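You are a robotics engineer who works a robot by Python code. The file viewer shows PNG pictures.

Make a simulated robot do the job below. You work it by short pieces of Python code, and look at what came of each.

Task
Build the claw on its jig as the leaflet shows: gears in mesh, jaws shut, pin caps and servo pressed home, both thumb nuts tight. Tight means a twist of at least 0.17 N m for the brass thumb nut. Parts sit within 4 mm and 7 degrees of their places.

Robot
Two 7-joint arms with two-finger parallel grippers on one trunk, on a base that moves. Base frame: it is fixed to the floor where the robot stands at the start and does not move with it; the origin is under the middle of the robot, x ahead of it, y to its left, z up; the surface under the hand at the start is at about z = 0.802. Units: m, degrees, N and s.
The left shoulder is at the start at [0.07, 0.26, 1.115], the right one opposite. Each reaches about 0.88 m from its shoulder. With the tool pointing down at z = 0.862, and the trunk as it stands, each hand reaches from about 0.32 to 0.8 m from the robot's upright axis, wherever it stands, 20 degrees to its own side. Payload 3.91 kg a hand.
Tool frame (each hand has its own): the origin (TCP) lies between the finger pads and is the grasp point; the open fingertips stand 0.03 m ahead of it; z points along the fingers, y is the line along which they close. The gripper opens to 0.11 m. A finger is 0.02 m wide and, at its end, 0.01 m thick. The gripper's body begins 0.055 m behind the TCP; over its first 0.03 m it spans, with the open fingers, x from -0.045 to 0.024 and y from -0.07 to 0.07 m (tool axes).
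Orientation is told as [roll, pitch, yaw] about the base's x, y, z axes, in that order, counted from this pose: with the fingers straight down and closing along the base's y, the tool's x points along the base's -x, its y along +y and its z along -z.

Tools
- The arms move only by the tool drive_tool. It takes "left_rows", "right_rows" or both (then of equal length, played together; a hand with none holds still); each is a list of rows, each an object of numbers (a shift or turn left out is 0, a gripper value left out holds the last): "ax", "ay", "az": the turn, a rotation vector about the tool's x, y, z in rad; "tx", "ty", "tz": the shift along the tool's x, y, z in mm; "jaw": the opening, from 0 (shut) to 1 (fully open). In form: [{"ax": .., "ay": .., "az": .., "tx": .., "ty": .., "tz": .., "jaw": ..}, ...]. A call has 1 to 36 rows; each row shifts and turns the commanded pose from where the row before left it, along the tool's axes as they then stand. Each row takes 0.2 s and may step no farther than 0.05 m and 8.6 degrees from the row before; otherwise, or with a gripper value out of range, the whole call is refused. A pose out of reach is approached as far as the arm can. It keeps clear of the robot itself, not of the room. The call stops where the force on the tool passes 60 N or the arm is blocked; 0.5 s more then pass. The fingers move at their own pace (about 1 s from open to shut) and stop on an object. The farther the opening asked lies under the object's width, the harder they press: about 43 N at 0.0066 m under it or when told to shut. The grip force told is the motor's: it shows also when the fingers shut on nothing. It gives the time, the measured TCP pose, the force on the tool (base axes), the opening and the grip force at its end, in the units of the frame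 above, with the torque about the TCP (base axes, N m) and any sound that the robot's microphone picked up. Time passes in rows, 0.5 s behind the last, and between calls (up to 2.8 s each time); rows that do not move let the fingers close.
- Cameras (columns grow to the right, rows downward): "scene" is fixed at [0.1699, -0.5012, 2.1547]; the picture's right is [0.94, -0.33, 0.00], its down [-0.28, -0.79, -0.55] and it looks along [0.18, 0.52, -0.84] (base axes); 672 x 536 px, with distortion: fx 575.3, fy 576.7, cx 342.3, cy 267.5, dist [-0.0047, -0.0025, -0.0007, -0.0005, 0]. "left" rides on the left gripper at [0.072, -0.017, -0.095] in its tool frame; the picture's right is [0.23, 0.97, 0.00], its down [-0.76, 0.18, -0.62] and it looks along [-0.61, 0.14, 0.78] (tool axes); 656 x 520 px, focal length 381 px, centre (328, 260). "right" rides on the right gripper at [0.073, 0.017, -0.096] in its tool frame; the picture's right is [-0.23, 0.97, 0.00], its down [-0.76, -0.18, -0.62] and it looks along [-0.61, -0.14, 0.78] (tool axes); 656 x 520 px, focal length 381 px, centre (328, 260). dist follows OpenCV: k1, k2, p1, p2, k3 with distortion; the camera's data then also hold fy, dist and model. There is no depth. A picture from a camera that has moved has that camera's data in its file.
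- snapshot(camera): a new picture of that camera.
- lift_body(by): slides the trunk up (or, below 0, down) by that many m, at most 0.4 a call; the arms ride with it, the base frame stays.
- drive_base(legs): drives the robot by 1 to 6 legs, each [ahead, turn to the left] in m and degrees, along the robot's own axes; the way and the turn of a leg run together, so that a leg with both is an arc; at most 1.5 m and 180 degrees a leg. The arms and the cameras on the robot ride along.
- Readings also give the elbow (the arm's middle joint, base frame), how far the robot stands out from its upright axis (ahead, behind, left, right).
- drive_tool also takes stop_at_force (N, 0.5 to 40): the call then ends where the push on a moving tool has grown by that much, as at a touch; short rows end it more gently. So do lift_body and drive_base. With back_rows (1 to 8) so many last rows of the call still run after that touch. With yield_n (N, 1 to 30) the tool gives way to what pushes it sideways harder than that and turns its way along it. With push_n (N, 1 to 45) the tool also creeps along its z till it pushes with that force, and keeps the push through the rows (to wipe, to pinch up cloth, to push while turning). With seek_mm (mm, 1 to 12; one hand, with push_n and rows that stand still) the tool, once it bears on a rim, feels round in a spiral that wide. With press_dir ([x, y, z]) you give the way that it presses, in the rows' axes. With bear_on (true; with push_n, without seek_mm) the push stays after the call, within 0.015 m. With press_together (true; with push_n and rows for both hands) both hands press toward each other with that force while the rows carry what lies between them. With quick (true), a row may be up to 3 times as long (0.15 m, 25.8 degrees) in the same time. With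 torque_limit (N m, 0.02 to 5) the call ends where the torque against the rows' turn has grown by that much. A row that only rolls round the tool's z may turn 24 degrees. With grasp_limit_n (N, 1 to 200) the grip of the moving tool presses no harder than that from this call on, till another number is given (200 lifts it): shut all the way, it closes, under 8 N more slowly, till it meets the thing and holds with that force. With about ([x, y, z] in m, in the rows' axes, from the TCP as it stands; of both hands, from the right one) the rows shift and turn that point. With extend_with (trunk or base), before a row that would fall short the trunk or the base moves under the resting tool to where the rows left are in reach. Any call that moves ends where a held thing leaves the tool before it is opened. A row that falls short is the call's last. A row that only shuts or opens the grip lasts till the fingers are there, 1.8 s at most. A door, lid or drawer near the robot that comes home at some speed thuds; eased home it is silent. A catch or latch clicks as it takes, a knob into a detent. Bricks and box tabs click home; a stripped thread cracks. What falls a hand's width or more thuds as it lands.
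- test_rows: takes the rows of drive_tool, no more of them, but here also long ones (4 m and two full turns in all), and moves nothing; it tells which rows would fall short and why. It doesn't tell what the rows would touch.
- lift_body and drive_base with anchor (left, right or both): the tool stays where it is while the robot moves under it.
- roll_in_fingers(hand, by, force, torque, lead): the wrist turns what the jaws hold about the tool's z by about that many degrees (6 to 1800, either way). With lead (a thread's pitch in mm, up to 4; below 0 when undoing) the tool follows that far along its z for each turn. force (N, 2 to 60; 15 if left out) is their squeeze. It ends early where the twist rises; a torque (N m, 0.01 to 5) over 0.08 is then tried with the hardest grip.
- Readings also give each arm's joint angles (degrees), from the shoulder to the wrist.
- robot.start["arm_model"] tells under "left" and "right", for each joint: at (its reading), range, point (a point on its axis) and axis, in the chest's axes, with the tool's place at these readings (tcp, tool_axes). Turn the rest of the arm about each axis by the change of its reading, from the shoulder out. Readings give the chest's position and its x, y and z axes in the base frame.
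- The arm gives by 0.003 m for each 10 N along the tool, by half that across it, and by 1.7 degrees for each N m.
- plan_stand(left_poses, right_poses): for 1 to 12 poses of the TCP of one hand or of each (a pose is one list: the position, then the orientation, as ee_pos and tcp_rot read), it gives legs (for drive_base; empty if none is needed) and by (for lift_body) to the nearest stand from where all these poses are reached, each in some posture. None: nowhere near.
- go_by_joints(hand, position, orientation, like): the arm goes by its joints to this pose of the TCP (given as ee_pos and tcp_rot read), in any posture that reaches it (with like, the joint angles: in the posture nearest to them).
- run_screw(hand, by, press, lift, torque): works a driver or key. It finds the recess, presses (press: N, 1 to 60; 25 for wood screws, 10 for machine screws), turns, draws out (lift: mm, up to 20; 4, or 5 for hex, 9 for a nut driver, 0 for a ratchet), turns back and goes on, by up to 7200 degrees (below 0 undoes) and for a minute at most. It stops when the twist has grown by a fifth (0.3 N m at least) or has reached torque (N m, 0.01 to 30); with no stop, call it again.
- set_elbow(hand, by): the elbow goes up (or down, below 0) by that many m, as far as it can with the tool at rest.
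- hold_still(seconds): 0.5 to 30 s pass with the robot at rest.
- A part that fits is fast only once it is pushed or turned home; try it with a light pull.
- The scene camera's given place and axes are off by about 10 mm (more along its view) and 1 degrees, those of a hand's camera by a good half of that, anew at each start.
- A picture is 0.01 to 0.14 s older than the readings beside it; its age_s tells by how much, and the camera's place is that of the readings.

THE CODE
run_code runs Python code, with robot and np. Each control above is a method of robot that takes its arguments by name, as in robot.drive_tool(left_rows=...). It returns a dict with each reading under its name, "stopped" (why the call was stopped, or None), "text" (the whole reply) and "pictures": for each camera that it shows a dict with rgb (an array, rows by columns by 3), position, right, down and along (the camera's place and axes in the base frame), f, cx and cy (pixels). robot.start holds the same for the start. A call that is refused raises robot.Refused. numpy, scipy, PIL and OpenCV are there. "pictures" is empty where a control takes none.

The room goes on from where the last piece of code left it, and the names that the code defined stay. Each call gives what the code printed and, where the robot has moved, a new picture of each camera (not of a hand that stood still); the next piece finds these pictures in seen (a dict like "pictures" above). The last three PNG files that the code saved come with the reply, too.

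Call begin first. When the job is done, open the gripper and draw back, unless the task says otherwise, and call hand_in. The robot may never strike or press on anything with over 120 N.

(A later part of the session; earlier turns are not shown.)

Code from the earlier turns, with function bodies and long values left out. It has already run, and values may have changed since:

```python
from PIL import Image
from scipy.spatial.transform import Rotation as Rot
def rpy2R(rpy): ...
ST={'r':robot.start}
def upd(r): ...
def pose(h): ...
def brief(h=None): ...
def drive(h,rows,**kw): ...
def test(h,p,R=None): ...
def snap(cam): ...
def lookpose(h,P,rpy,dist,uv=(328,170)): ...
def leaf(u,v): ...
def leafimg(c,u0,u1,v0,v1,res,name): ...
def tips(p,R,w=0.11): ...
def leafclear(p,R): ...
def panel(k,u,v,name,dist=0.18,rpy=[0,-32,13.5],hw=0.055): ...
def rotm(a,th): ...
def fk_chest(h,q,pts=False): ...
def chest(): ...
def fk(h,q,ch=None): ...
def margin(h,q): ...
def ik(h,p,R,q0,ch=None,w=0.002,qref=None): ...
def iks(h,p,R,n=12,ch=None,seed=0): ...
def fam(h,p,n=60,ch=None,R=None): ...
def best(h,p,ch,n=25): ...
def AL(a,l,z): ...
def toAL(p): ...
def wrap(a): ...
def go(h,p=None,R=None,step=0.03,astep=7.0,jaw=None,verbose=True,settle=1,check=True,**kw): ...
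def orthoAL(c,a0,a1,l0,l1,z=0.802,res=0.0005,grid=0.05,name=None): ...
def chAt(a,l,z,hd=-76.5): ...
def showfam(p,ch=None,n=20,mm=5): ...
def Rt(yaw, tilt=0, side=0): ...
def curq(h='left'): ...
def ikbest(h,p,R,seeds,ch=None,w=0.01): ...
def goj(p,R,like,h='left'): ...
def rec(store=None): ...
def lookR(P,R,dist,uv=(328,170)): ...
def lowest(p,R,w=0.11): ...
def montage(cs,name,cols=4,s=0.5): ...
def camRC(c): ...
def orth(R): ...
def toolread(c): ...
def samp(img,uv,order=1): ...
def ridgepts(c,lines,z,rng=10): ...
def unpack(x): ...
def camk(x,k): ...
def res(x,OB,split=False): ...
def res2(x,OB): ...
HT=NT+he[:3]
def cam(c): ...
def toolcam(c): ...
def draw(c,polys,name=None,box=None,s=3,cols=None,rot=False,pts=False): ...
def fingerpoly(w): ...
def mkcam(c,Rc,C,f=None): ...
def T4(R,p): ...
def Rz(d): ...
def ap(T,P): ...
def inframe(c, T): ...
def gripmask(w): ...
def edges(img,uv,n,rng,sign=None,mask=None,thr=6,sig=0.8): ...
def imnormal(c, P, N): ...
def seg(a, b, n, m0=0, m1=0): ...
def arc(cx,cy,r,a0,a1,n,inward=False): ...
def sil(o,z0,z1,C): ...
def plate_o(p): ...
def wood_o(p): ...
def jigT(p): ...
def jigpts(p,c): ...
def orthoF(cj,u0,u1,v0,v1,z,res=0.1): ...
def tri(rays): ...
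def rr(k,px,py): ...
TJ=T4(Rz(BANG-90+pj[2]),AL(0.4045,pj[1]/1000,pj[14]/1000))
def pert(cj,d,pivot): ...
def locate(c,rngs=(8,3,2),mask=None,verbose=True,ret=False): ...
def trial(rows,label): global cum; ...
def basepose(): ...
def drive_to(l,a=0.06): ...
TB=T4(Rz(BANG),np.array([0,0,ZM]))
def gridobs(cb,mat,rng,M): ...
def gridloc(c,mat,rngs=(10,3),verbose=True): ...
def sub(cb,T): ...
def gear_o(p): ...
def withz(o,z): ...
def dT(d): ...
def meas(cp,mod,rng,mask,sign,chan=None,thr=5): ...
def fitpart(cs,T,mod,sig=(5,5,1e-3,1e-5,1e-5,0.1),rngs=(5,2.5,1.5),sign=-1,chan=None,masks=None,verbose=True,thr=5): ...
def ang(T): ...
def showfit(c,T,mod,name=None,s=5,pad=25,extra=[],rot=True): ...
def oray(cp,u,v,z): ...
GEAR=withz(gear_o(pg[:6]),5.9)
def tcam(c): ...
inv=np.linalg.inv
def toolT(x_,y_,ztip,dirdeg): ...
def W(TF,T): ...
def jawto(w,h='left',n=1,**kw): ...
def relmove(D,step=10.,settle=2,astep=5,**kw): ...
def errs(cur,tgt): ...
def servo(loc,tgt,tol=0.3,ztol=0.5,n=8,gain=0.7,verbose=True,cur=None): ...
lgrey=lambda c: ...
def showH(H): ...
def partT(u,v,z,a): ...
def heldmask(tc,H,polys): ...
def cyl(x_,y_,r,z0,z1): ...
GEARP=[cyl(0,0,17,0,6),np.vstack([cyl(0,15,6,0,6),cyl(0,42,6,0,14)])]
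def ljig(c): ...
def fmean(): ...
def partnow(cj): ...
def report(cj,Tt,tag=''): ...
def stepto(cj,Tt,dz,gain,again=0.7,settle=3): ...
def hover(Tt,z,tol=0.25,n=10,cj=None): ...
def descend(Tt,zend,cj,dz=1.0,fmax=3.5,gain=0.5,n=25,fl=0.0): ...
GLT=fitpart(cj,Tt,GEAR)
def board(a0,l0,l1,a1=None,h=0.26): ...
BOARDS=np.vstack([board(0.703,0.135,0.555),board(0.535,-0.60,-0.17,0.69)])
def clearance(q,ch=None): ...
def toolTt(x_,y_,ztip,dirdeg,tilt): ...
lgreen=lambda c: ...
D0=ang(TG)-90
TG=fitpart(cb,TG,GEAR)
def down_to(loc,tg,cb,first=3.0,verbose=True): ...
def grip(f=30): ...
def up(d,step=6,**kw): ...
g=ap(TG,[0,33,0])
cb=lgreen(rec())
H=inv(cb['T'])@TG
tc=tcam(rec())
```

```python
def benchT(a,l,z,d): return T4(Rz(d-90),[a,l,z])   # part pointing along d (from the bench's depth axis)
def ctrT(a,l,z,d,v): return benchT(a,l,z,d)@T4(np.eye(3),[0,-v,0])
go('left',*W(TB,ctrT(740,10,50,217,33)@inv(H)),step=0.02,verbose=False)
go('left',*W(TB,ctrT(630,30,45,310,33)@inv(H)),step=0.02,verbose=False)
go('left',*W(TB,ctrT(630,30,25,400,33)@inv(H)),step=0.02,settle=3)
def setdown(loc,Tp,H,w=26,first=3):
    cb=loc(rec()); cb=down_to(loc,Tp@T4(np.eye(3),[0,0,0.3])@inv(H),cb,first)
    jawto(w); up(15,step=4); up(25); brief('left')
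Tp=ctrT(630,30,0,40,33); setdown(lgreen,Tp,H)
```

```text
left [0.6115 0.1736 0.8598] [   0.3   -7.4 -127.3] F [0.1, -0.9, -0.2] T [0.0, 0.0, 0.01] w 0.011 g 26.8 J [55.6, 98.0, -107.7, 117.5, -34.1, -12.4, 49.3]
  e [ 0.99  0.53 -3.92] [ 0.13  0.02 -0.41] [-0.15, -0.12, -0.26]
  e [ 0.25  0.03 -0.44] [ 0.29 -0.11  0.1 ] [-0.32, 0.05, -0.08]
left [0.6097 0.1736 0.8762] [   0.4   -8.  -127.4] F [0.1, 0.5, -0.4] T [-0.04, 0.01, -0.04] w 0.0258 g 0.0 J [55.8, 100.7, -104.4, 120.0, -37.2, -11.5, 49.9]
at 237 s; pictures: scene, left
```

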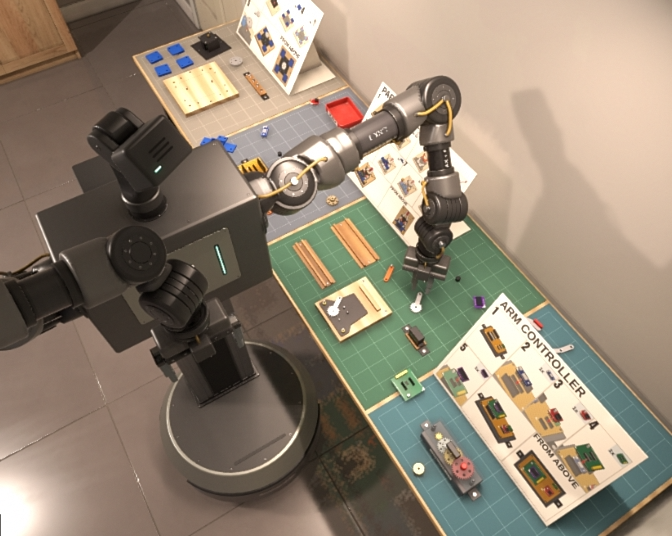

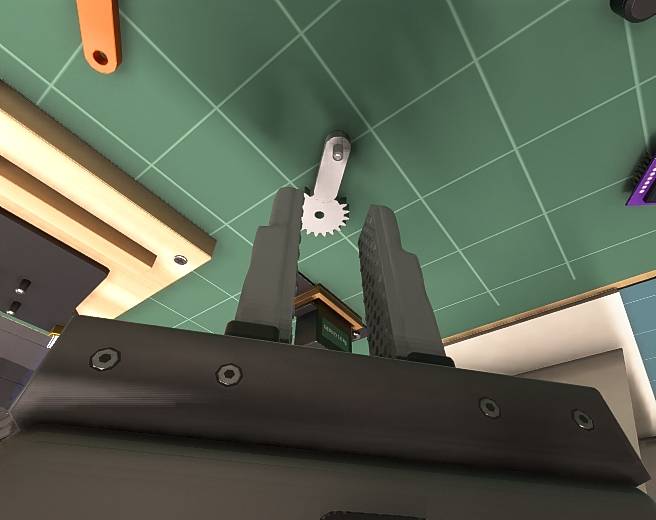

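```python
def pick(loc,T,mod,gxy,gdir,w=26,ztip=1.5,hov=30,f=30,**fk_):
    """T: part pose; grasp at part point gxy, the tool's -x along the part's direction gdir"""
    g=ap(T,[*gxy,0]); go('left',*W(TB,toolT(g[0],g[1],hov,ang(T)+gdir)),jaw=w/110,settle=3,step=0.02,verbose=False)
    cb=loc(rec()); T=fitpart(cb,T,mod,**fk_); print('part',T[:3,3].round(1),round(ang(T)+90,1))
    return cb,T
def grab(loc,cb,T,mod,gxy,gdir,ztip=1.5,f=30,lift=30,**fk_):
    g=ap(T,[*gxy,0]); cb=down_to(loc,toolT(g[0],g[1],ztip,ang(T)+gdir),cb)
    grip(f); cb=loc(rec()); T=fitpart(cb,T,mod,**fk_); H=inv(cb['T'])@T; showH(H)
    up(lift,step=5); tc=tcam(rec()); H=fitpart(tc,H,mod,**fk_); showH(H); showfit(tc,H,mod,'a.png'); return H
go('left',*W(TB,toolT(630,30,45,130)),verbose=False)
cb,TG=pick(lgreen,Tp,GEAR,(0,31),90)
assert np.linalg.norm(TG[:3,3]-Tp[:3,3])<3
H=grab(lgreen,cb,TG,GEAR,(0,31),90)
```

```text
fit d [0.32 0.12 0.  ] [ 0.   -0.   -0.36] n [176] med px 0.087
part [605.    8.6   0. ] 39.6
  e [-0.03  1.1  -3.68] [ 0.2  -0.14 -0.15] [0.31, -0.21, -0.5]
  e [-0.15  0.83 -0.63] [-0.23  0.1  -0.14] [0.08, -0.17, -0.07]
  e [-0.06 -0.28 -0.37] [-0.23  0.11 -0.15] [0.1, 0.35, 0.07]
left [0.6063 0.168  0.8343] [-0.3 -0.4 52.1] F [0.8, 0.0, -0.3] T [-0.02, 0.0, -0.02] w 0.0107 g 25.3 J [42.0, 91.2, -94.3, 116.9, -40.7, -20.5, -124.1]
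fit d [-0.31 -0.74  0.  ] [-0.   -0.   -0.32] n [126] med px 0.154
in tool [31.7   0.01 32.36] rot [-0.29  0.25 -0.06]
fit d [-0.01  0.01 -0.  ] [-0. -0.  0.] n [126] med px 0.162
in tool [31.7   0.02 32.36] rot [-0.29  0.25 -0.06]
at 250 s; pictures: scene, left, a.png
```

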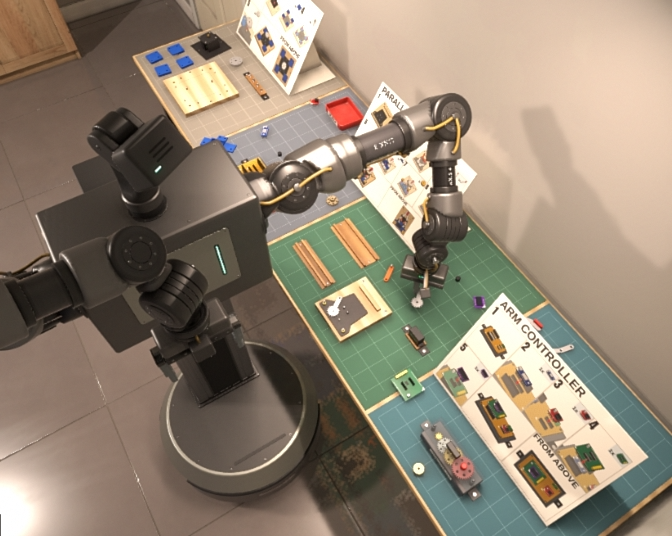

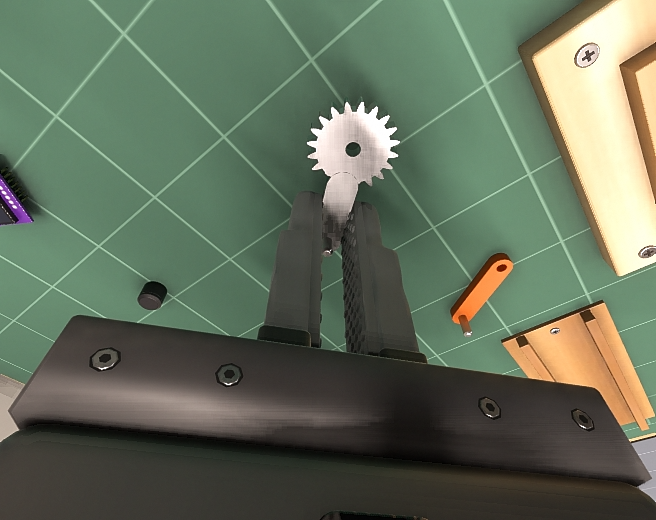

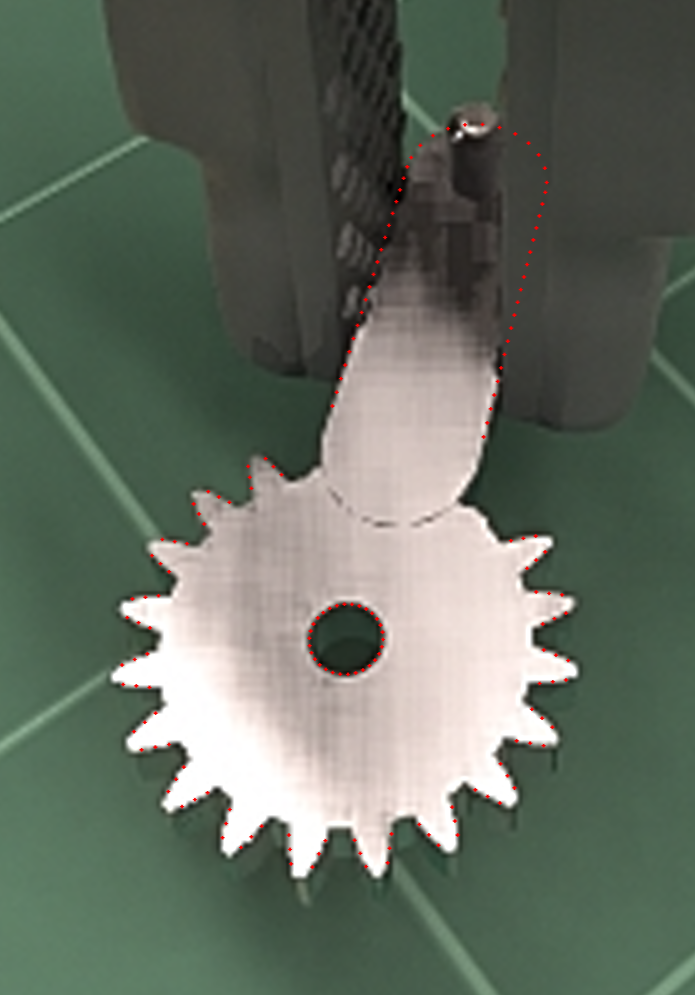

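```python
go('left',AL(0.56,0.0,0.93),Rt(45,0),verbose=False)
drive_to(0.46,0.085)
Tt=partT(15.2,0,0,-35)
go('left',*W(TJ,partT(15.2,0,55,-35)@inv(H)),settle=3)
go('left',*W(TJ,partT(15.2,0,30,-35)@inv(H)),settle=3)
c=rec(); HM=heldmask(tcam(c),H,GEARP); cj=locate(c,mask=HM)
H1=fitpart(tcam(c),H,GEAR); showH(H1)
GLT=fitpart(cj,GLT,GEAR,masks=[gripmask(c['w'])|HM]); print(GLT[:3,3],ang(GLT))
```

```text
base [ 0.086  0.462 -0.317] None
left [0.4069 0.156  0.9111] [ -0.7  -0.6 -22.1] F [0.1, 0.0, -0.1] T [-0.01, 0.01, 0.02] w 0.0107 g 24.8 J [82.1, 54.3, -105.6, 121.4, -72.9, -16.2, -149.5]
left [0.4058 0.1523 0.8839] [ -0.3  -0.2 -22.3] F [-0.5, -0.5, 0.4] T [-0.03, 0.02, -0.04] w 0.0107 g 25.5 J [78.5, 53.2, -106.0, 117.3, -70.0, -17.7, -153.0]
loc corr [ 0.18  0.65 -0.4 ] [-0.06  0.01  0.04] n 208 587 med 0.046
fit d [ 0.   -0.08 -0.  ] [-0.   -0.   -0.02] n [124] med px 0.16
in tool [31.77  0.01 32.36] rot [-0.29  0.25 -0.05]
fit d [-0.01  0.03  0.  ] [-0.    0.    0.12] n [161] med px 0.144
[-14.9751   0.1746   0.    ] 35.084610811878605
at 257 s; pictures: scene, right, left
```

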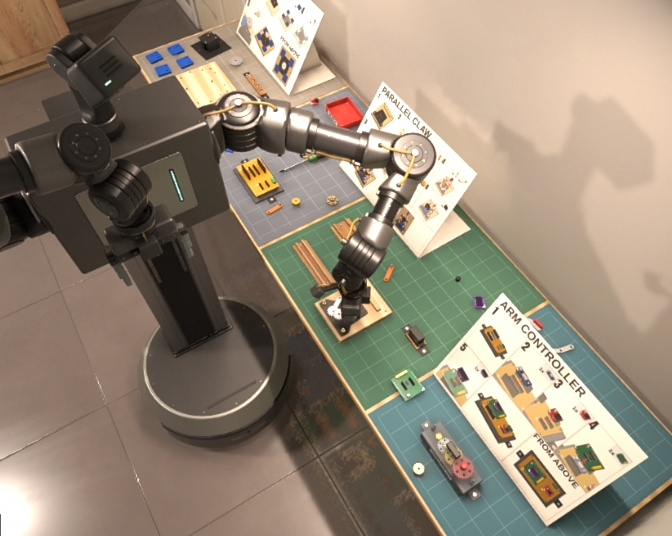

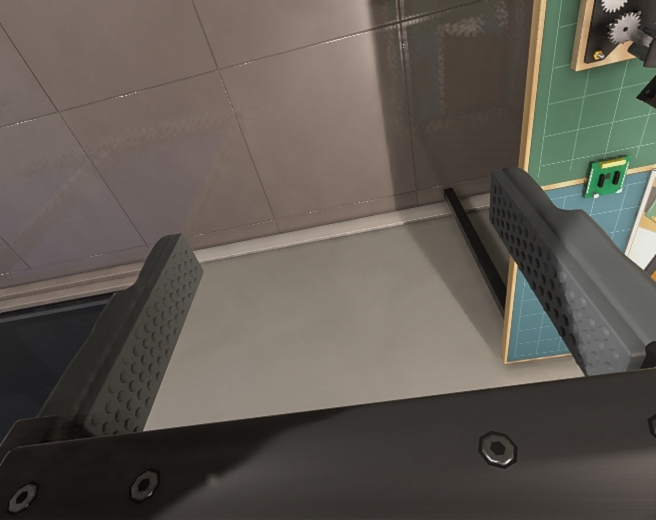

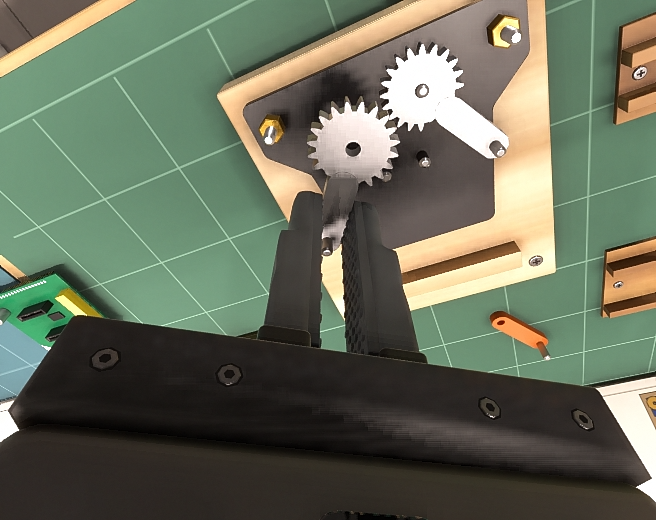

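```python
def hover(Tt,z,tol=0.45,n=7,cj=None):
    cj=cj or ljig(rec())
    for i in range(n+1):
        e,a=report(cj,Tt,'hover'); dz=z-partnow(cj)[2,3]
        if i==n or (np.hypot(*e[:2])<tol and abs(dz)<0.9 and np.abs(a).max()<0.45): break
        if dz<-6: cj=stepto(cj,Tt,dz+3,0.8,0.8)
        else: cj=stepto(cj,Tt,max(dz*0.7,-1.2),0.35 if np.hypot(*e[:2])<1.5 else 0.6,0.4)
    return cj
H=H1; Tt=partT(15.2,0,0,-35.05)
cj=hover(Tt,10.5,cj=cj)
cj=descend(Tt,0.2,cj,gain=0.3)
```

```text
hover z 30.46 exy [-0.18  0.1 ] ea [ 0.16 -0.13  0.09] F [ 0.2 -0.2 -1. ] M [-0.03, 0.02, -0.04]
hover z 12.83 exy [ 0.09 -0.51] ea [ 0.18 -0.13  0.07] F [ 0.1  0.4 -0.2] M [0.01, 0.01, -0.01]
hover z 11.54 exy [0.47 0.2 ] ea [ 0.17 -0.14  0.06] F [-0.1 -0.3 -0.3] M [-0.02, 0.01, 0.01]
hover z 11.12 exy [ 0.13 -0.04] ea [ 0.18 -0.14  0.06] F [ 0.4 -0.1 -0.1] M [0.02, -0.01, 0.0]
down z 9.53 exy [ 0.08 -0.23] ea [-0.24  0.13  0.06] F [ 0.6  0.2 -0.4] M [0.01, 0.0, 0.01]
down z 9.6 exy [-0.01 -0.21] ea [-0.24  0.13  0.05] F [-0.1  0.1 -0.2] M [0.02, 0.0, -0.03]
down z 8.04 exy [-0.18  0.15] ea [ 0.21 -0.15 -0.45] F [ 0.1 -0.2 -0. ] M [-0.04, 0.01, 0.01]
down z 7.83 exy [-0.04 -0.12] ea [ 0.2  -0.16  0.04] F [ 0.1 -0.4 -0.1] M [0.0, 0.05, 0.01]
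down z 6.28 exy [-0.09 -0.26] ea [-0.22  0.1   0.06] F [-0.1 -0.5 -0.3] M [0.03, 0.04, -0.01]
down z 4.83 exy [-0.19 -0.34] ea [-0.19  0.08  0.05] F [-0.6 -0.2 -0.1] M [0.03, 0.0, 0.0]
down z 3.59 exy [-0.12 -0.46] ea [-0.2   0.06  0.05] F [-0.3 -0.4 -0.2] M [0.02, 0.03, -0.05]
down z 2.78 exy [-0.12 -0.43] ea [ 0.26 -0.23  0.06] F [-0.5 -0.8  0.4] M [-0.02, 0.02, -0.01]
down z 1.21 exy [0.14 0.21] ea [-0.17  0.06  0.04] F [ 0.6  0.3 -0.4] M [-0.01, -0.02, 0.03]
down z 1.22 exy [0.14 0.2 ] ea [-0.17  0.05  0.04] F [ 0.3  0.3 -0.6] M [0.0, -0.01, 0.0]
down z 0.02 exy [0.17 0.25] ea [ 0.16 -0.15  0.03] F [0.7 1.7 0.6] M [-0.04, -0.1, 0.04]
at 270 s; pictures: scene, left
```

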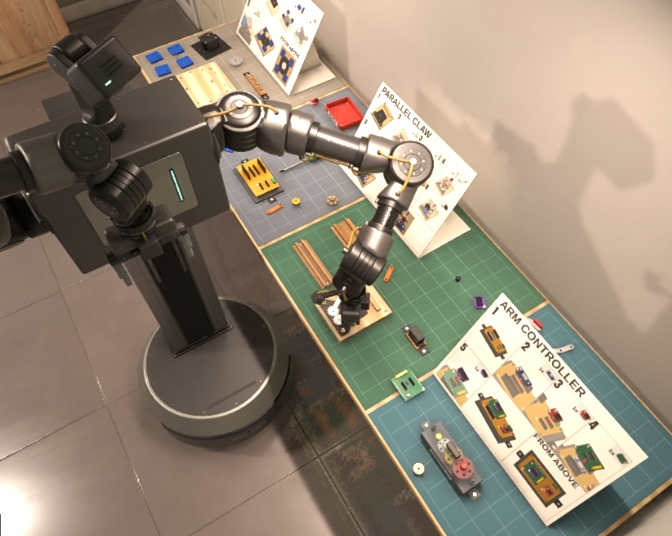

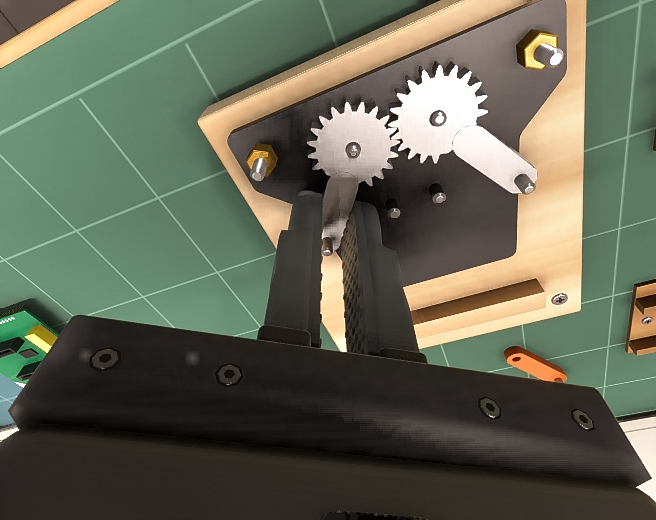

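```python
jawto(17); up(20,step=4); up(25); 
cj=locate(rec()); GRT=fitpart(cj,Tt,GEAR); GLT=fitpart(cj,GLT,GEAR); print(GLT[:3,3],ang(GLT),GRT[:3,3],ang(GRT))
draw(cj,[],'b.png',(200,20,560,260),3,rot=True)
LV=[]
L0=AL(0.60,0.13,0.807)
go('left',AL(0.5,0.1,0.92),Rt(30,0),jaw=1,verbose=False)
for yaw,tilt,dist in [(45,0,0.19),(135,-5,0.195),(45,22,0.19)]:
    R=Rt(yaw,tilt); p=lookR(L0,R,dist,(328,160)); print(lowest(p,R)); assert lowest(p,R)>0.83
    go('left',p,R,settle=3,verbose=False); LV.append(gridloc(rec(),'green'))
TL=benchT(583,120,0,33)
Image.fromarray(np.hstack([orthoF(sub(cb,TL),-22,22,-15,69,6,0.1) for cb in LV])).save('a.png')
```

```text
loc corr [-0.59  0.4  -0.83] [-0.02  0.    0.03] n 222 681 med 0.042
fit d [ 0.05 -0.31 -0.  ] [-0.   -0.   -0.16] n [170] med px 0.12
fit d [-0.02 -0.   -0.  ] [-0.    0.   -0.02] n [176] med px 0.131
[-14.9854   0.162   -0.    ] 35.06244351134645 [15.0574 -0.2832 -0.    ] -35.21482672754284
0.8462907705417086
grid corr [ 0.22  0.13 -0.49] [ 0.    0.03 -0.02] n 732 med 0.057
0.8501608445299937
grid corr [ 0.15 -0.18  0.01] [ 0.09 -0.14  0.06] n 536 med 0.031
0.8373082736252819
grid corr [ 0.19  0.83 -0.11] [-0.   -0.12  0.01] n 659 med 0.087
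at 284 s; pictures: scene, left, b.png, a.png
```

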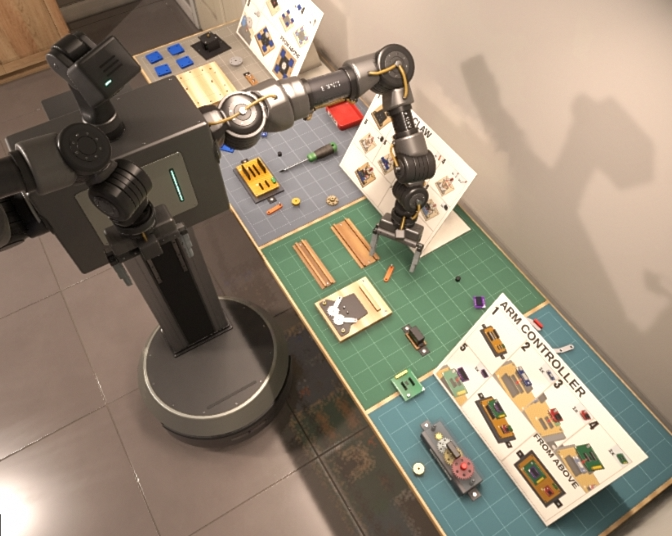

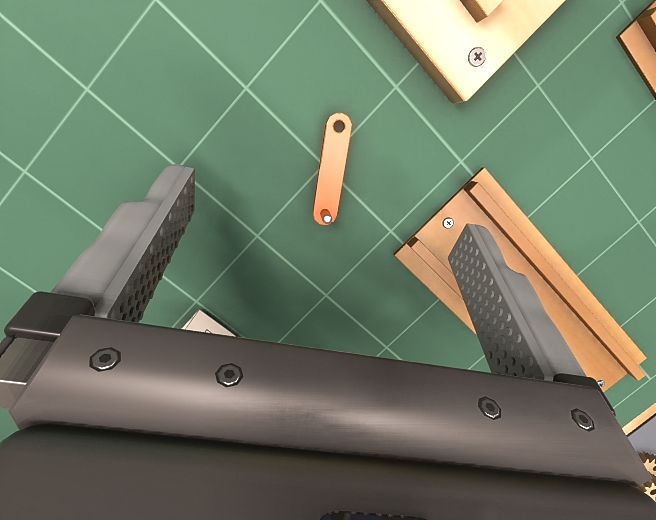

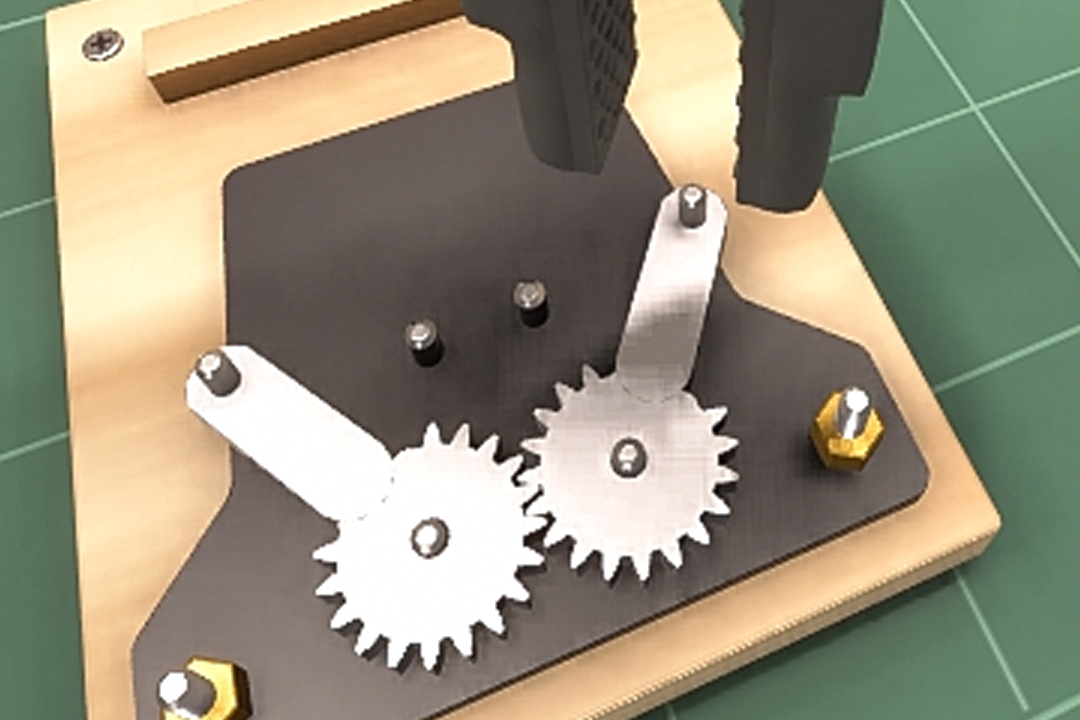

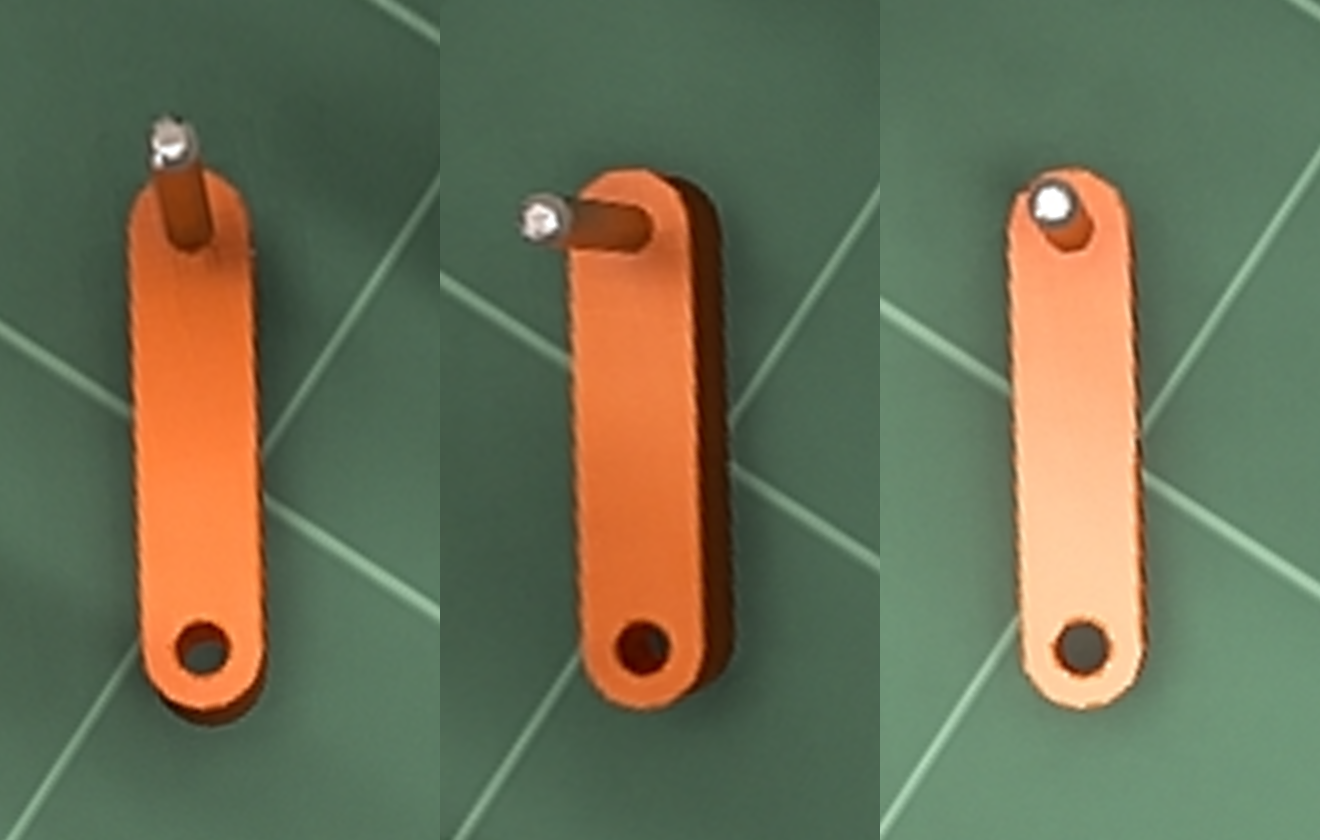

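```python
def link_o(rh=2.72,hw=6,L=42): return np.vstack([arc(0,0,rh,0,348,30,True),seg((hw,0),(hw,L),30),arc(0,L,hw,10,170,12),seg((-hw,L),(-hw,0),30),arc(0,0,hw,185,355,24)])
LINK=withz(link_o(),5.9); RCH=[1,0,0]
TL0=TL.copy()
TL=fitpart(LV,TL@T4(Rz(2),[-1.7,4.3,0]),LINK,chan=RCH,sig=(5,5,0.5,1e-5,1e-5,0.1)); print(TL[:3,3],ang(TL)+90)
P,e=tri([oray(sub(LV[0],TL0),-22+17.3,69-14.3,6),oray(sub(LV[1],TL0),-22+10.3,69-21.8,6),oray(sub(LV[2],TL0),-22+17.3,69-20.2,6)]); print(ap(inv(TL)@TL0,P),e)
TL[2,3]=0
cb,TL=pick(lgreen,TL,LINK,(0,37.5),90,w=24,chan=RCH)
```

```text
fit d [-0.11 -0.08  0.  ] [-0.    0.   -0.11] n [126, 124, 126] med px 0.08
[585.5511 123.8057   0.0033] 34.88812975986714
[ 0.108  42.1021 19.0527] [0.13, 0.07, 0.08]
fit d [-0.01 -0.01  0.  ] [ 0.    0.   -0.02] n [126] med px 0.078
part [585.5 123.8   0. ] 34.9
at 287 s; pictures: scene, left
```

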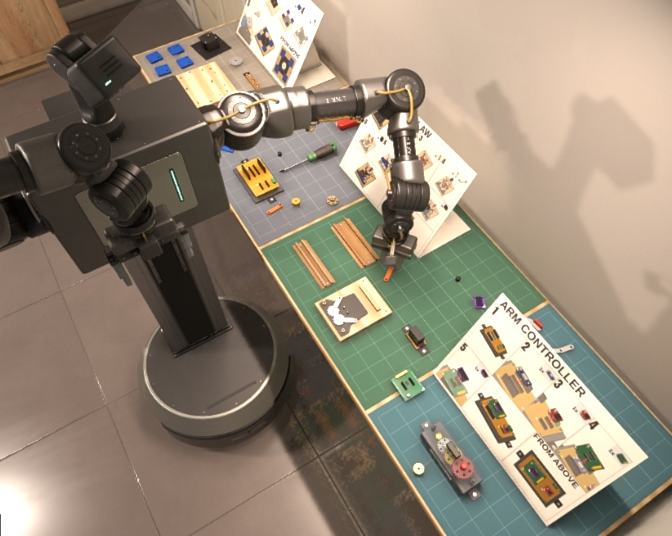

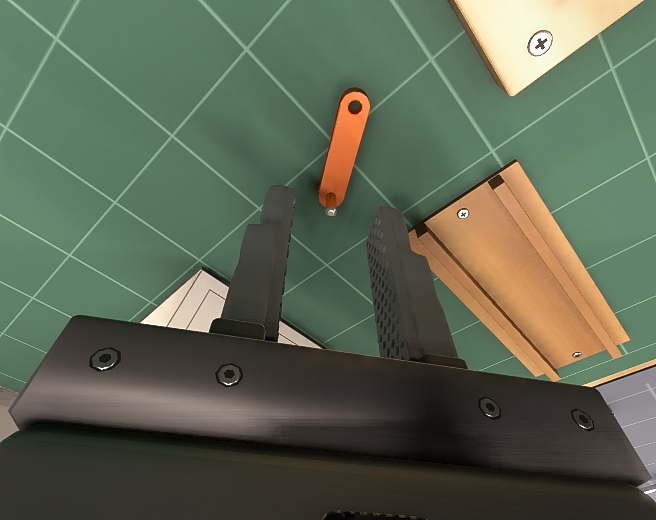

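```python
jawto(24)
H=grab(lgreen,cb,TL,LINK,(0,37.5),90,lift=55,chan=RCH)
LINKP=[np.vstack([cyl(0,0,6,0,6),cyl(0,42,6,0,6)]),cyl(0,42,3,0,20)]
Tt=partT(9,30,0,-35.15)
go('left',*W(TJ,partT(9,30,45,-35)@inv(H)),settle=2)
go('left',*W(TJ,partT(9,30,28,-35)@inv(H)),settle=3)
c=rec(); HM=heldmask(tcam(c),H,LINKP); cj=locate(c,mask=HM)
H1=fitpart(tcam(c),H,LINK,chan=RCH); showH(H1); showfit(tcam(c),H1,LINK,'a.png');
```

```text
e [ 0.75 -0.42 -3.6 ] [0.23 0.12 0.01] [-0.01, -0.59, 0.05]
  e [ 0.18 -0.04 -0.38] [-0.04 -0.33  0.01] [0.12, 0.09, -0.16]
left [0.5681 0.2798 0.8336] [ 0.3  0.4 47.7] F [-0.1, 0.5, 1.9] T [-0.05, -0.02, -0.03] w 0.0109 g 26.2 J [60.1, 79.9, -99.2, 106.9, -53.6, -15.0, -122.6]
fit d [ 0.34  0.07 -0.  ] [ 0.   -0.    0.06] n [84] med px 0.054
in tool [37.4  -0.12 31.82] rot [ 0.25 -0.31 -0.09]
fit d [-0.01 -0.01  0.  ] [ 0.    0.   -0.05] n [84] med px 0.057
in tool [37.41 -0.1  31.82] rot [ 0.25 -0.31 -0.04]
left [0.4387 0.1623 0.8971] [  0.4   0.1 -21.9] F [0.4, 0.1, 0.1] T [0.04, 0.01, 0.02] w 0.0109 g 26.0 J [80.2, 58.1, -105.3, 117.1, -71.4, -14.9, -157.4]
left [0.4394 0.1632 0.8819] [  0.5   0.1 -21.9] F [0.2, 0.4, 0.2] T [-0.04, 0.0, 0.04] w 0.0109 g 26.3 J [77.2, 57.5, -106.0, 114.3, -68.4, -16.8, -160.0]
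loc corr [ 0.14  0.25 -0.36] [-0.03 -0.01  0.03] n 168 637 med 0.043
fit d [-0.02 -0.01 -0.  ] [-0.    0.   -2.51] n [81] med px 0.174
in tool [37.42 -0.09 31.82] rot [ 0.24 -0.31  2.47]
at 299 s; pictures: scene, left, a.png
```

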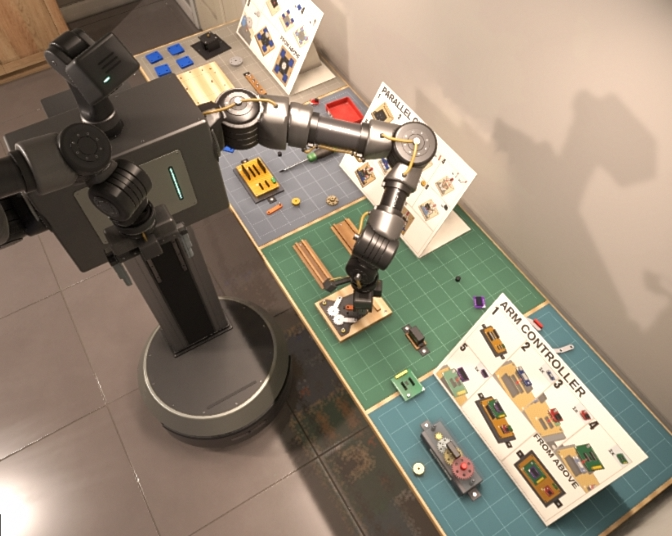

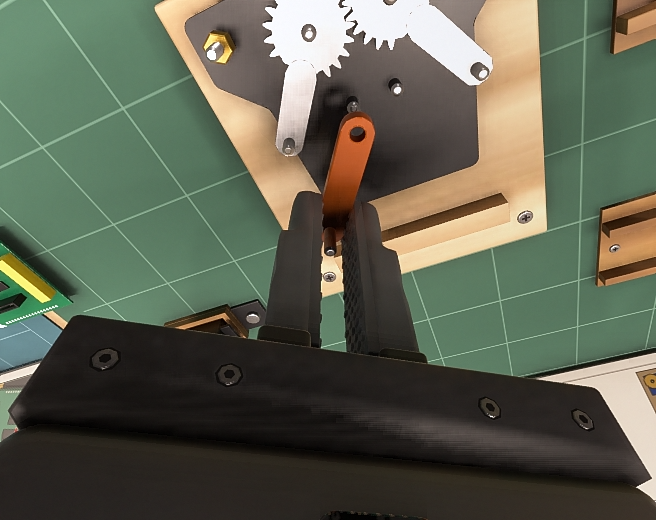

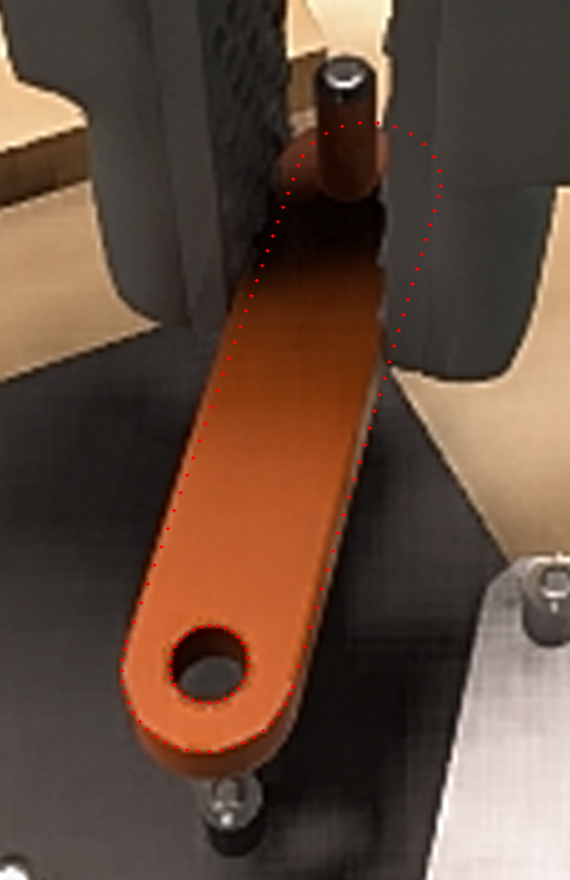

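```python
cj=hover(Tt,10.5,cj=cj)
cj=descend(Tt,0.2,cj,gain=0.3)
```

```text
hover z 28.31 exy [-0.31 -0.29] ea [-0.31 -0.07 -0.36] F [ 0.6 -0.  -0.3] M [-0.04, 0.0, 0.04]
hover z 14.14 exy [ 0.8  -0.58] ea [0.42 0.08 0.1 ] F [-0.4 -0.2 -0.4] M [0.03, -0.03, 0.01]
hover z 12.87 exy [ 1.26 -0.  ] ea [0.42 0.08 0.1 ] F [ 0.2  0.1 -0.2] M [0.02, -0.01, 0.02]
hover z 12.16 exy [ 0.34 -0.05] ea [-0.28 -0.08  0.12] F [-0.2  0.2 -0.1] M [0.02, -0.03, 0.01]
hover z 10.76 exy [ 0.12 -0.21] ea [-0.27 -0.09  0.11] F [0.2 0.3 0.1] M [-0.02, 0.01, 0.0]
down z 9.88 exy [-0.1  -0.41] ea [0.46 0.08 0.09] F [ 0.2  0.3 -0.6] M [-0.02, -0.01, 0.02]
down z 8.33 exy [0.44 0.26] ea [-0.26 -0.1   0.12] F [0.1 0.2 0.4] M [0.0, 0.02, -0.02]
down z 7.91 exy [ 0.62 -0.57] ea [-0.24 -0.09  0.08] F [0.  0.2 0. ] M [0.0, 0.01, 0.0]
down z 7.0 exy [ 0.01 -0.39] ea [ 0.46  0.04 -0.43] F [ 0.4  0.1 -0.3] M [-0.04, -0.01, 0.02]
down z 5.42 exy [-0.05 -0.4 ] ea [0.09 0.31 0.05] F [ 0.3 -0.4  0.3] M [0.0, 0.04, -0.02]
down z 4.15 exy [0.19 0.21] ea [-0.2  -0.09  0.03] F [ 0.4 -0.1 -0.1] M [0.0, -0.02, 0.01]
down z 3.93 exy [0.09 0.08] ea [-0.19 -0.13  0.06] F [-0.2  0.1  0.1] M [0.01, 0.01, 0.0]
down z 2.5 exy [-0.11 -0.2 ] ea [-0.19 -0.14  0.06] F [-0.2  0.1 -0.2] M [0.01, -0.02, 0.01]
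down z 2.29 exy [-0.24 -0.26] ea [0.08 0.27 0.06] F [-0.2 -0.  -0.4] M [0.0, 0.01, 0.01]
down z 1.07 exy [-0.17 -0.36] ea [0.1  0.26 0.07] F [-0.4 -0.1 -0.6] M [0.0, 0.02, 0.03]
down z 0.35 exy [-0.14 -0.35] ea [ 0.26 -0.42  0.07] F [-0.5 -0.8  1.7] M [0.02, -0.02, 0.04]
down z 0.03 exy [-0.26 -0.23] ea [-0.14 -0.2  -0.42] F [-1.  -0.3  0.5] M [0.04, 0.01, -0.03]
at 314 s; pictures: scene, left
```

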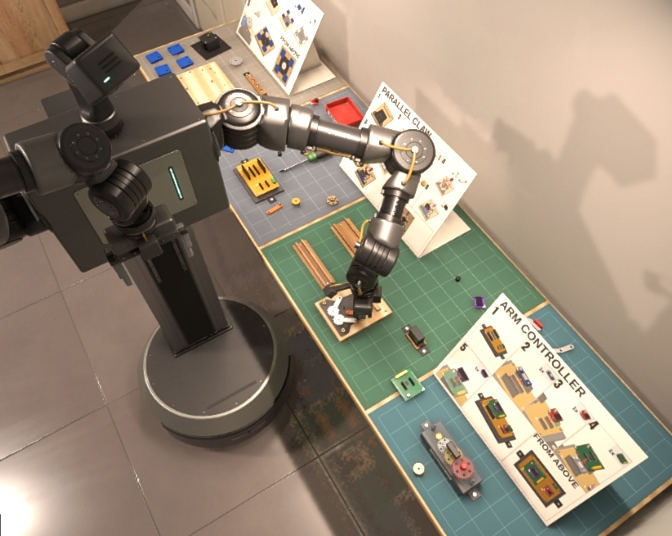

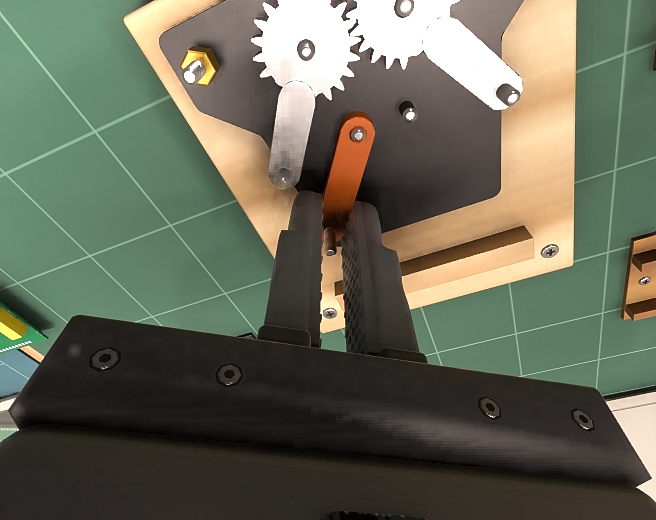

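```python
jawto(17); up(22,step=4); up(25)
cj=locate(rec()); LRT=fitpart(cj,Tt,LINK,chan=[1,-0.5,-0.5],rngs=(3,1.5)); print(LRT[:3,3],ang(LRT))
go('left',AL(0.45,0.10,0.94),Rt(22,0),verbose=False,jaw=1)
drive_to(0.88,0.085)
go('left',AL(0.45,0.50,0.90),Rt(22,5),settle=3)
cb=gridloc(rec(),'grey'); Image.fromarray(orthoF(sub(cb,T4(Rz(-90),[0,0,0])),-600,-400,380,600,6,0.25)).save('a.png')
```

```text
loc corr [-0.46 -0.19  0.62] [-0.05 -0.03  0.02] n 178 720 med 0.044
fit d [0.14 0.04 0.  ] [0.   0.   0.41] n [123] med px 0.251
[ 9.1358 29.9576  0.    ] -34.74122653516087
base [ 0.09   0.875 -0.117] None
left [0.3267 0.589  0.9011] [ 0.   5.2 21.9] F [-0.5, -0.2, -0.3] T [-0.02, 0.01, 0.01] w 0.11 g 0.0 J [81.4, 61.5, -110.4, 122.4, -62.9, -16.1, -114.1]
grid corr [ 1.23 -1.42 -0.81] [-0.02  0.06  0.06] n 680 med 0.104
at 324 s; pictures: scene, right, left, a.png
```

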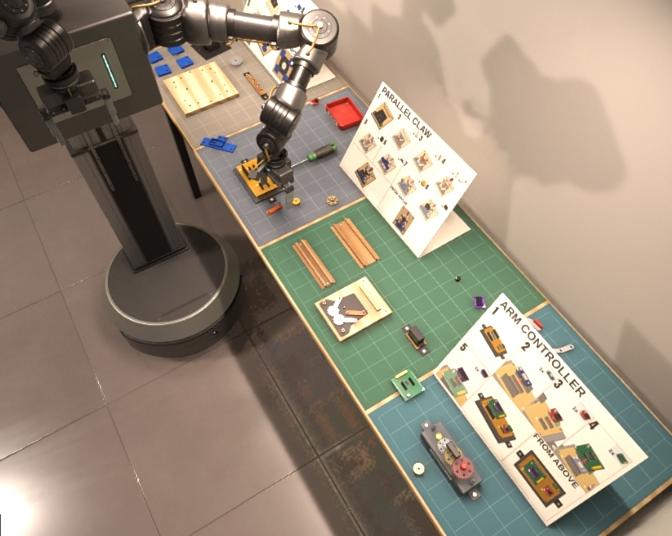

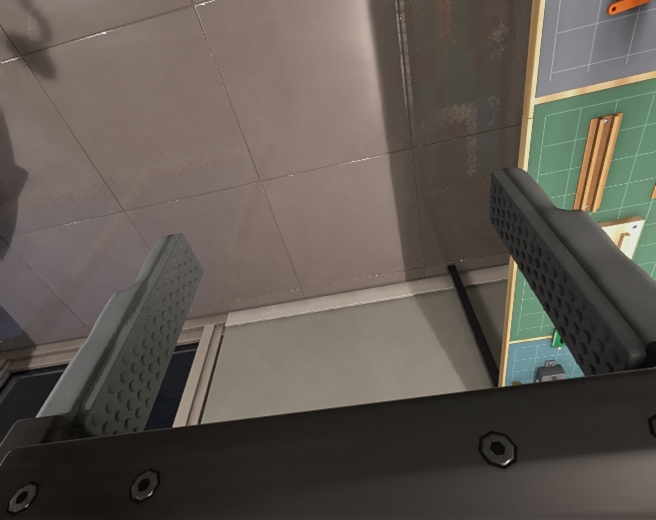

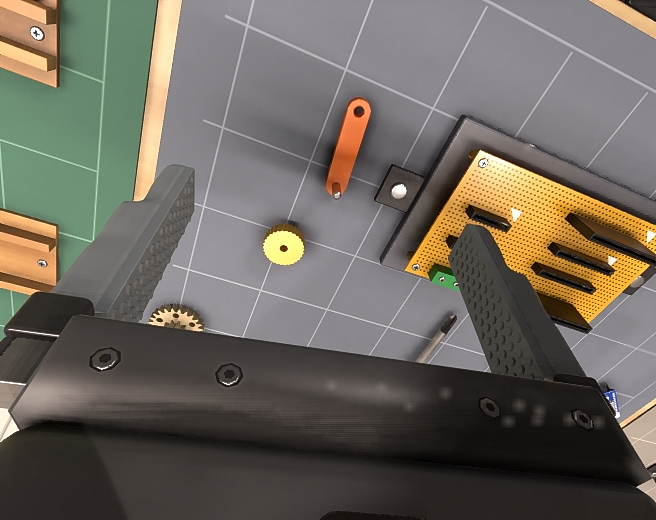

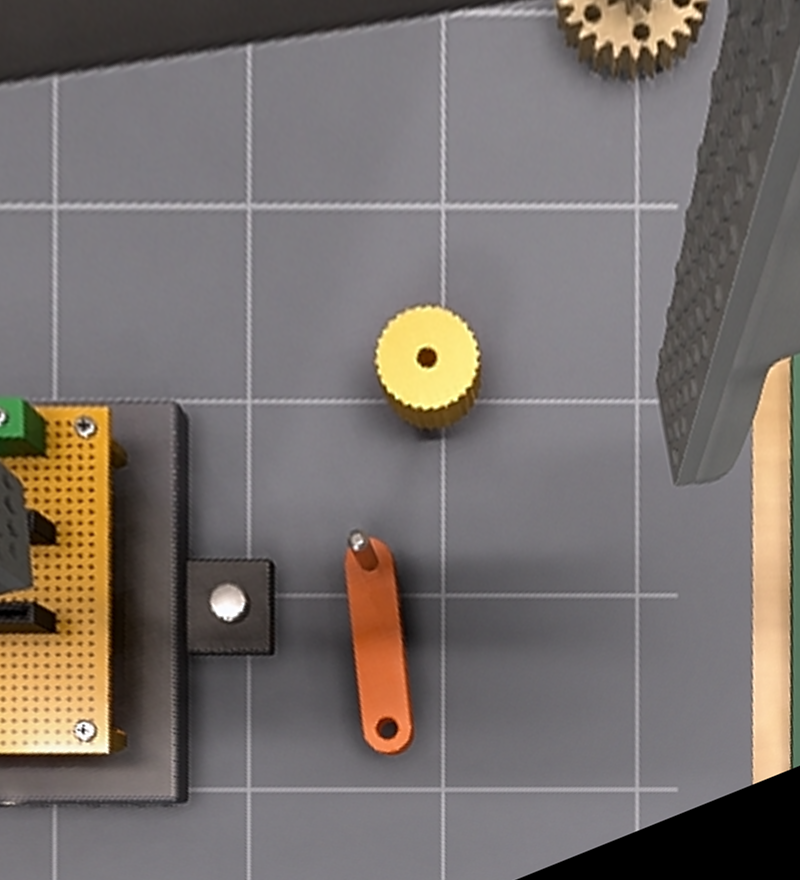

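```python
NV=[cb]
TL=fitpart(cb,benchT(418,503.3,0,5.8),LINK,chan=RCH)
jawto(21)
cb,TL=pick(lgrey,TL,LINK,(0,37.5),90,w=21,hov=25,chan=RCH); NV.append(cb); brief('left')
```

```text
fit d [-0.04  0.06 -0.  ] [-0.    0.    0.48] n [125] med px 0.065
fit d [ 0.01 -0.03  0.  ] [ 0.    0.   -0.05] n [121] med px 0.115
part [418.  503.3   0. ] 6.2
left [0.3306 0.5971 0.8542] [-0.4  0.  19.2] F [0.2, 0.2, 0.1] T [-0.01, -0.01, 0.01] w 0.0217 g 0.0 J [75.8, 57.0, -112.5, 118.1, -62.0, -22.8, -116.3]
at 329 s; pictures: scene, left
```

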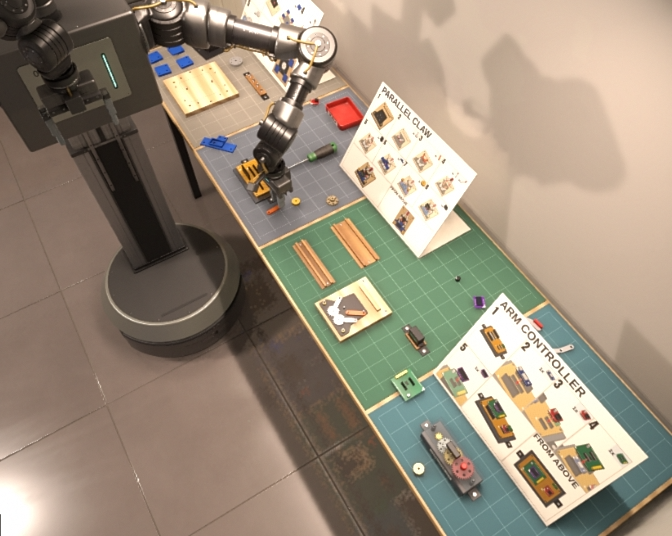

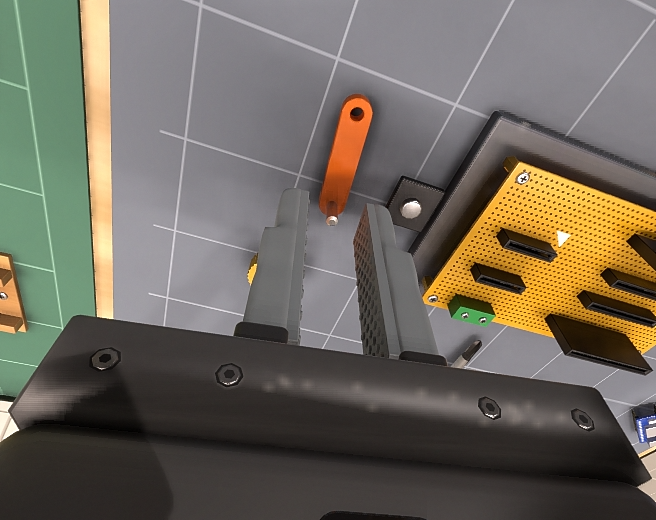

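```python
H=grab(lgrey,cb,TL,LINK,(0,37.5),90,lift=40,chan=RCH)
up(60,step=20)
drive_to(0.46,0.085)
Tt=partT(-9,30,0,35.05)
go('left',*W(TJ,partT(-9,30,55,35)@inv(H)),settle=2)
go('left',*W(TJ,partT(-9,30,28,35)@inv(H)),settle=3)
c=rec(); HM=heldmask(tcam(c),H,LINKP); cj=locate(c,mask=HM)
H1=fitpart(tcam(c),H,LINK,chan=RCH,rngs=(1.5,1)); showH(H1); showfit(tcam(c),H,LINK,'a.png');
```

```text
e [-1.84 -0.44 -4.44] [-0.07  0.33 -0.2 ] [-0.02, 0.26, 0.14]
  e [-0.67 -0.02 -0.67] [-0.4   0.16  0.18] [-0.16, 0.13, 0.29]
  e [ 0.14  0.12 -0.47] [-0.02 -0.1   0.15] [-0.34, -0.1, -0.48]
left [0.3301 0.5972 0.8328] [-0.1  0.3 18.8] F [-0.5, -0.3, 0.5] T [0.0, -0.02, 0.02] w 0.0108 g 26.8 J [72.8, 56.2, -112.6, 114.8, -58.8, -23.5, -119.8]
fit d [ 0.15 -0.05 -0.  ] [ 0.   -0.   -0.69] n [85] med px 0.092
in tool [37.63  0.23 31.65] rot [ 0.02 -0.17  0.52]
fit d [ 0.08 -0.09 -0.  ] [ 0.   -0.    0.11] n [76] med px 0.168
in tool [37.71  0.16 31.65] rot [ 0.02 -0.17  0.41]
base [ 0.086  0.465 -0.717] None
left [0.428  0.2265 0.9087] [ 0.   0.1 48.4] F [-0.6, 0.1, -0.5] T [0.0, 0.0, 0.03] w 0.0108 g 27.1 J [82.3, 64.5, -110.7, 129.9, -70.0, -20.1, -81.4]
left [0.4241 0.2227 0.8808] [-0.1  0.2 48.4] F [0.8, -0.4, 0.6] T [-0.02, -0.03, -0.02] w 0.0108 g 27.0 J [77.8, 62.7, -111.0, 125.7, -66.1, -22.8, -84.8]
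loc corr [ 0.31  0.81 -0.57] [-0.01  0.    0.03] n 187 572 med 0.059
fit d [0.06 0.09 0.  ] [-0.    0.   -0.02] n [70] med px 0.111
in tool [37.62  0.09 31.65] rot [ 0.02 -0.17  0.43]
at 342 s; pictures: scene, right, left, a.png
```

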